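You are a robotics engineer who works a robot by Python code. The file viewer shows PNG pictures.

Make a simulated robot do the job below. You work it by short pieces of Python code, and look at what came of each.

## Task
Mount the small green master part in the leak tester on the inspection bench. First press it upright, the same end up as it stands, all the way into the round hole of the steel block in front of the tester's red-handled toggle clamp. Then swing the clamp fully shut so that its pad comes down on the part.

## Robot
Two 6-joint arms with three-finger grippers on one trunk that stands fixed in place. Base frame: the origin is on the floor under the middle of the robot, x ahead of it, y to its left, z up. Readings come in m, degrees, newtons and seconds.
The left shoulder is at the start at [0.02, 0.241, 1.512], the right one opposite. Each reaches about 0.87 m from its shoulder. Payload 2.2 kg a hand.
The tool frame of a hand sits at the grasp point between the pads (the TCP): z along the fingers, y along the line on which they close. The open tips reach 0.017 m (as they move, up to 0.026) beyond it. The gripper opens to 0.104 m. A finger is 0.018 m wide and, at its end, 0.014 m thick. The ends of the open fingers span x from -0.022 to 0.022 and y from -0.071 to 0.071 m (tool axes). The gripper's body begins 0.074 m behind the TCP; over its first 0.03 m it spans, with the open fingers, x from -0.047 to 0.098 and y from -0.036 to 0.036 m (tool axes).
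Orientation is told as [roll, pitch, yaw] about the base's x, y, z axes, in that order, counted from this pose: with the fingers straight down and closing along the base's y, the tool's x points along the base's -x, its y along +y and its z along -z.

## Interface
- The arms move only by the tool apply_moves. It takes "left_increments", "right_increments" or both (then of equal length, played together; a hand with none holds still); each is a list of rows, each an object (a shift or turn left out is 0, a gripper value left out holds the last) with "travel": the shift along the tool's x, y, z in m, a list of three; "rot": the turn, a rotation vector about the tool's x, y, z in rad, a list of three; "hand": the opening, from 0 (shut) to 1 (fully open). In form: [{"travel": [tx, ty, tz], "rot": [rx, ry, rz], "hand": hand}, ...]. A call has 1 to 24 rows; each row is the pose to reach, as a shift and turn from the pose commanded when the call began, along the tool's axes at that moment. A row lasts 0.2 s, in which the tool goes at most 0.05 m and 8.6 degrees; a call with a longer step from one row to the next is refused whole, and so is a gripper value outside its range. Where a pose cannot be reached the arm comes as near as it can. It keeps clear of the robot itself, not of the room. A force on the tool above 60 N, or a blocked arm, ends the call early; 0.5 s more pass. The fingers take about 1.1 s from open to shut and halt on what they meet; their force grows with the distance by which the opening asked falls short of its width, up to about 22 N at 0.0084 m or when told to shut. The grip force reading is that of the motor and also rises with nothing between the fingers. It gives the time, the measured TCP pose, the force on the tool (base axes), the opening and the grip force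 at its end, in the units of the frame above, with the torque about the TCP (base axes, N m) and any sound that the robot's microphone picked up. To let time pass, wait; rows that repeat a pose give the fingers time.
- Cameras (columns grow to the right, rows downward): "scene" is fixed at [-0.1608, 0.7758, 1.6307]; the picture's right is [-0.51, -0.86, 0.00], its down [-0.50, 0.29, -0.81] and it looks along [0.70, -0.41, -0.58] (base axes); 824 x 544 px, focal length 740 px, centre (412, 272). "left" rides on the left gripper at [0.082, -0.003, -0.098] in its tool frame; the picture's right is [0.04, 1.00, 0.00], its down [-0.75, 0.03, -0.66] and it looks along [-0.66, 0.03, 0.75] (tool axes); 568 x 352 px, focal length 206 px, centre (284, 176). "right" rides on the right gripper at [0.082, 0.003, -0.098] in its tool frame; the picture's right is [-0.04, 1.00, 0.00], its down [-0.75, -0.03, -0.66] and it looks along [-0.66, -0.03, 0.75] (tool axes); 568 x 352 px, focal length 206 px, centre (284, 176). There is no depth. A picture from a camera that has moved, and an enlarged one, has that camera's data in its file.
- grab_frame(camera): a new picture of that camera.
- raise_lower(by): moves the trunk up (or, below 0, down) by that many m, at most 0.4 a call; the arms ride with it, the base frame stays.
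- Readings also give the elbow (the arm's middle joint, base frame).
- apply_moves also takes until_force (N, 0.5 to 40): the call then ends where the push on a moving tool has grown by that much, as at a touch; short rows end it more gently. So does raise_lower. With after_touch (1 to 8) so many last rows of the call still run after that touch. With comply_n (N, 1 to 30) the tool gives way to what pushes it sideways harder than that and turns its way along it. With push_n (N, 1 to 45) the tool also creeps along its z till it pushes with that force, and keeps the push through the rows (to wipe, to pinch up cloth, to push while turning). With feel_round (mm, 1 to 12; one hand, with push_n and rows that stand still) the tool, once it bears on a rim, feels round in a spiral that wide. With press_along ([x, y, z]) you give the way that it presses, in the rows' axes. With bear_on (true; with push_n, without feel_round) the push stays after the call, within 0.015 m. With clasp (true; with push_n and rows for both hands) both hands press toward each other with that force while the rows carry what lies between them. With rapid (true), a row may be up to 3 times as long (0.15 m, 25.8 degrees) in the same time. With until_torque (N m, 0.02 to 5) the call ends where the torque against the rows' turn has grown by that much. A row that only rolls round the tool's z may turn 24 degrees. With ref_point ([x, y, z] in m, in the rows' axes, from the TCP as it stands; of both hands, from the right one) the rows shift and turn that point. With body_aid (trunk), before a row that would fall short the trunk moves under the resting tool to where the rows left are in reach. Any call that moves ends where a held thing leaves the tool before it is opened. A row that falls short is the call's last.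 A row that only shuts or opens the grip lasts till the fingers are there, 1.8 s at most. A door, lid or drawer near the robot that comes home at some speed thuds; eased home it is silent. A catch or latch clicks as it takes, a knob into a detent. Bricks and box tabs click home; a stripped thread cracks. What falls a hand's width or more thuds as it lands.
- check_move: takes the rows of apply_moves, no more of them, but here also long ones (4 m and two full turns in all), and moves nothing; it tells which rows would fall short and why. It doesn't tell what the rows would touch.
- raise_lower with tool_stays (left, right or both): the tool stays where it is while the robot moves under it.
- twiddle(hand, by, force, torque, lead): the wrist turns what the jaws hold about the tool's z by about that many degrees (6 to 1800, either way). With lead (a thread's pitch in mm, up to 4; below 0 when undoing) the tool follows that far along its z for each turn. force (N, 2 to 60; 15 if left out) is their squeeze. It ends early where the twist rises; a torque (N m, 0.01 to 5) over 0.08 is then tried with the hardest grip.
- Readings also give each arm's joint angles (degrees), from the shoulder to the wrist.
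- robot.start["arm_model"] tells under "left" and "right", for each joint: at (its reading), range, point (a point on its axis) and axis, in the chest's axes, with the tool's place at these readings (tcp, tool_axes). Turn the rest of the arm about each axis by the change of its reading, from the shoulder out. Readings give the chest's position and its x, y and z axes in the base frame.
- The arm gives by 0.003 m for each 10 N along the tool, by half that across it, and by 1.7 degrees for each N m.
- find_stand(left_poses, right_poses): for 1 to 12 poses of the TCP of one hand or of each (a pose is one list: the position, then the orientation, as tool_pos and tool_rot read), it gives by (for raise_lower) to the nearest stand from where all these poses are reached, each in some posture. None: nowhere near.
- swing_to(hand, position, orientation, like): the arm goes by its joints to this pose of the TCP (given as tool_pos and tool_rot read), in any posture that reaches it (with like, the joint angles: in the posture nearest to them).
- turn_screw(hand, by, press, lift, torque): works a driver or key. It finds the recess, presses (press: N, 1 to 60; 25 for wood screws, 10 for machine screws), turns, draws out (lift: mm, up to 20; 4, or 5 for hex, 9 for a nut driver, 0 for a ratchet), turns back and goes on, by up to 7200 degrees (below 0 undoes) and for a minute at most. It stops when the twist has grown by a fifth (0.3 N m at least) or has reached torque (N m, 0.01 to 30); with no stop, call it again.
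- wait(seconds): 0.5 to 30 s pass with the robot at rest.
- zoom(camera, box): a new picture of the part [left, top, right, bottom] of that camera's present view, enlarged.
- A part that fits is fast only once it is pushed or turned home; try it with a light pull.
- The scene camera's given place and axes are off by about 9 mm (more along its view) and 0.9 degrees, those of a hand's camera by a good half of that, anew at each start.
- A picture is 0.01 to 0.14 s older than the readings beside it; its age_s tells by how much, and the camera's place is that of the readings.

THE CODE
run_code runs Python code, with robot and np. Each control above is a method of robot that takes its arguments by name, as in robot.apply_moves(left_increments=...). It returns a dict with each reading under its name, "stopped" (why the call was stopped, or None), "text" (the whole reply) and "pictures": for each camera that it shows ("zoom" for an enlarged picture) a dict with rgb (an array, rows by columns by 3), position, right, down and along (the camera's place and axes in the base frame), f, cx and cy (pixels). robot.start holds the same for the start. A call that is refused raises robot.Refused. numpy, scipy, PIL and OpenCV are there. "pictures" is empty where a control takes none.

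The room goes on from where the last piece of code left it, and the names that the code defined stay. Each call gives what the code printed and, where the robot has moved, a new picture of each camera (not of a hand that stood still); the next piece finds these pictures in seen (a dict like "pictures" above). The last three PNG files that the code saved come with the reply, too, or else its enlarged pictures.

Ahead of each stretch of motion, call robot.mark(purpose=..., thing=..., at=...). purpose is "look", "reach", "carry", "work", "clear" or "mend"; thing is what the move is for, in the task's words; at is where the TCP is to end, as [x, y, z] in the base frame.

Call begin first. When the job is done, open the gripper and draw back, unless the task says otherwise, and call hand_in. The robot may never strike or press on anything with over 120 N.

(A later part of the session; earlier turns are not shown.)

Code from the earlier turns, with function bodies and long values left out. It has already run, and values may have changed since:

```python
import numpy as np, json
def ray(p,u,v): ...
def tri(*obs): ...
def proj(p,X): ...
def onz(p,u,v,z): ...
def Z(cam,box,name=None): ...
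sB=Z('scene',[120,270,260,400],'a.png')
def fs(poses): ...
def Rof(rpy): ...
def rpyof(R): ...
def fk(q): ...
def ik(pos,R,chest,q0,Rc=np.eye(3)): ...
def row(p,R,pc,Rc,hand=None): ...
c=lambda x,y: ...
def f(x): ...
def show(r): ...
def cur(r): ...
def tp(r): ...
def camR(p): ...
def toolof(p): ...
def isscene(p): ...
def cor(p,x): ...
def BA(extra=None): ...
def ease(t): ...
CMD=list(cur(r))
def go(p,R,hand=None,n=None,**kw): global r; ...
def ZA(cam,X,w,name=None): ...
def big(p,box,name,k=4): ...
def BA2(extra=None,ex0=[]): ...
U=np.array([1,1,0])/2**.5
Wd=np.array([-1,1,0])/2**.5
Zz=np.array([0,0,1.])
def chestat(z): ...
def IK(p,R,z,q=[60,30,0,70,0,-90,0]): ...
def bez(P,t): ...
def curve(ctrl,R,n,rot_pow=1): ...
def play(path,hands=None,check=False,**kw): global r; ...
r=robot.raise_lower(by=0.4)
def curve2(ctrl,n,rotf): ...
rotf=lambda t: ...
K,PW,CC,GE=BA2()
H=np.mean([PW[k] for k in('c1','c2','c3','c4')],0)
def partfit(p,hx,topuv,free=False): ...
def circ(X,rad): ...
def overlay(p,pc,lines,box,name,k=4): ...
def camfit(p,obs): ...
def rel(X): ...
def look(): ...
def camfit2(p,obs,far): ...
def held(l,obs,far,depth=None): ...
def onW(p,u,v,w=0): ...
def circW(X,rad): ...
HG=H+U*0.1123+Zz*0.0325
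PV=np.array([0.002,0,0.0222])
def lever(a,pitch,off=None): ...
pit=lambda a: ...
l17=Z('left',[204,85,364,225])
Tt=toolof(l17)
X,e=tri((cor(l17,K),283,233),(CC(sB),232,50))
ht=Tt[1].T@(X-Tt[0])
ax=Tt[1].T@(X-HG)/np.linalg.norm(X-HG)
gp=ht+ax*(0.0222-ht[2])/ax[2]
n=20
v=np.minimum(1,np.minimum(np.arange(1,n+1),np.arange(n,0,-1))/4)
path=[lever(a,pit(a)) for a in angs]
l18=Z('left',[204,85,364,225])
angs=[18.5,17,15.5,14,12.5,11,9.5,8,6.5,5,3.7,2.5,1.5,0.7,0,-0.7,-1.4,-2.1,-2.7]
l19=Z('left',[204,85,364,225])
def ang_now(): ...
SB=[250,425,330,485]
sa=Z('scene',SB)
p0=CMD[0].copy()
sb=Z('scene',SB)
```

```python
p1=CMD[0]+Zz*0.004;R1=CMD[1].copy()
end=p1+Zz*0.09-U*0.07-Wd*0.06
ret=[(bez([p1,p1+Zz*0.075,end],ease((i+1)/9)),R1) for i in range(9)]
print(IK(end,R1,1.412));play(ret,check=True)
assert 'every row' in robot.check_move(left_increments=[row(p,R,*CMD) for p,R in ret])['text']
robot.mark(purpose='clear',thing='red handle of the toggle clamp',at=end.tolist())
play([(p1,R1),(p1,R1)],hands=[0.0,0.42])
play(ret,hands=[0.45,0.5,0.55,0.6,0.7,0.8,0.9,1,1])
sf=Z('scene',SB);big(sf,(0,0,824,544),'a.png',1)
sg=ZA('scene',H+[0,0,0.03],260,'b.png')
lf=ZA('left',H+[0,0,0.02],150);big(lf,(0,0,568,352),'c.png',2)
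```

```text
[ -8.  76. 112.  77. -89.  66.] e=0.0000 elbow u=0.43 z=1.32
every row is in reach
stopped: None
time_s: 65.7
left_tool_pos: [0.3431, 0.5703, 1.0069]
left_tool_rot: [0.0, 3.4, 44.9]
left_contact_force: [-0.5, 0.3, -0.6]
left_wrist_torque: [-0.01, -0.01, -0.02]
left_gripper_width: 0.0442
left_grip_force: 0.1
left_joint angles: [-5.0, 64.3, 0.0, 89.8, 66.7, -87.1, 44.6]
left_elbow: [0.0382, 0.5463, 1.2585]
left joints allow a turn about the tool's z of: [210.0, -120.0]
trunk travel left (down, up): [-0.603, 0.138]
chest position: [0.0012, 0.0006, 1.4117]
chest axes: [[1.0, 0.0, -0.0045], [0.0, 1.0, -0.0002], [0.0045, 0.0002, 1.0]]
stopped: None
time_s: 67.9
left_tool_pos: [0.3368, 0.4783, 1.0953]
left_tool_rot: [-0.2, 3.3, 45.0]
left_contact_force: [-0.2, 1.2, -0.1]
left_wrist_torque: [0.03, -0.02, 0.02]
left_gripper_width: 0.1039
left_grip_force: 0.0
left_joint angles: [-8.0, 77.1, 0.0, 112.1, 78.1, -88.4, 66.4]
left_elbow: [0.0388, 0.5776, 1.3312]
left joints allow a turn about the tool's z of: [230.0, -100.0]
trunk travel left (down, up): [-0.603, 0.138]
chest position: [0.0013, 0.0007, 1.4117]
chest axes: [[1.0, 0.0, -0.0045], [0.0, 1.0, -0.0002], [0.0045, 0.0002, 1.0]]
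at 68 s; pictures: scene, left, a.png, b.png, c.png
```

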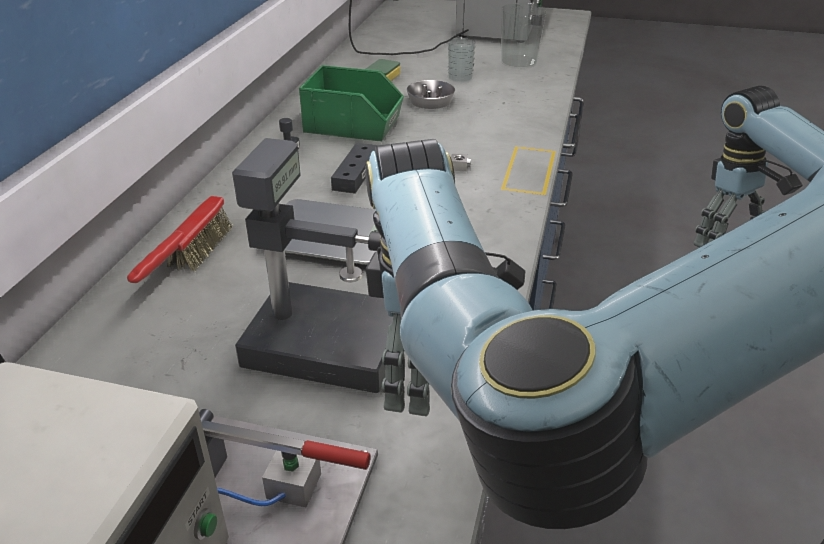

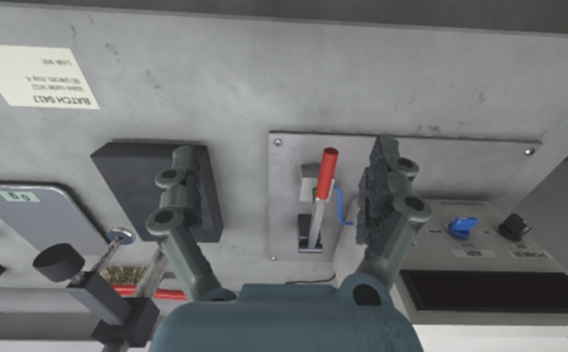

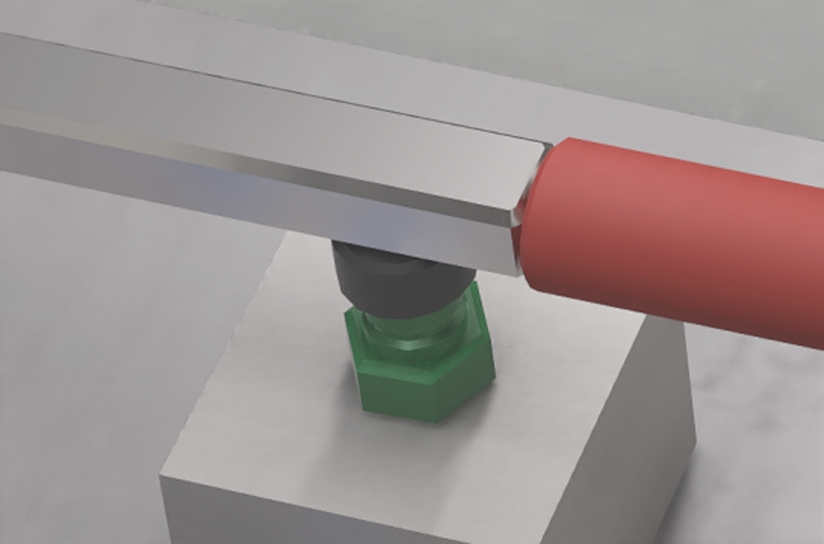

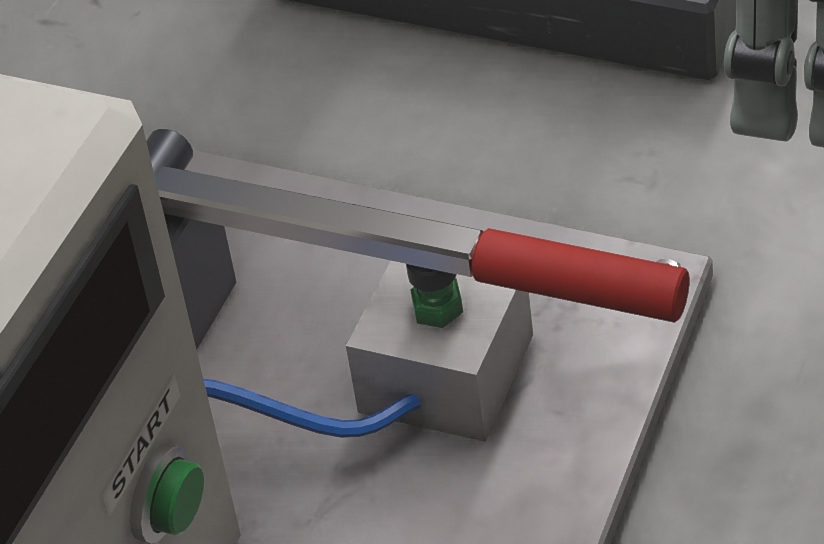

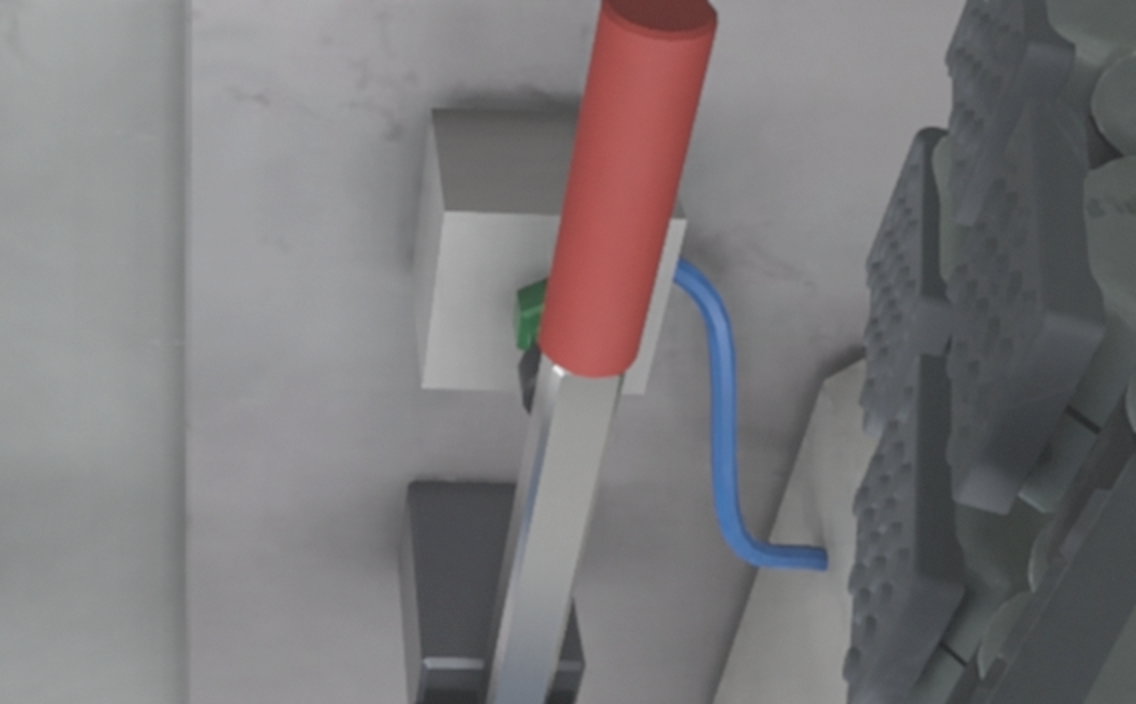

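Request:
hand_in()

```text
Handed in.
```

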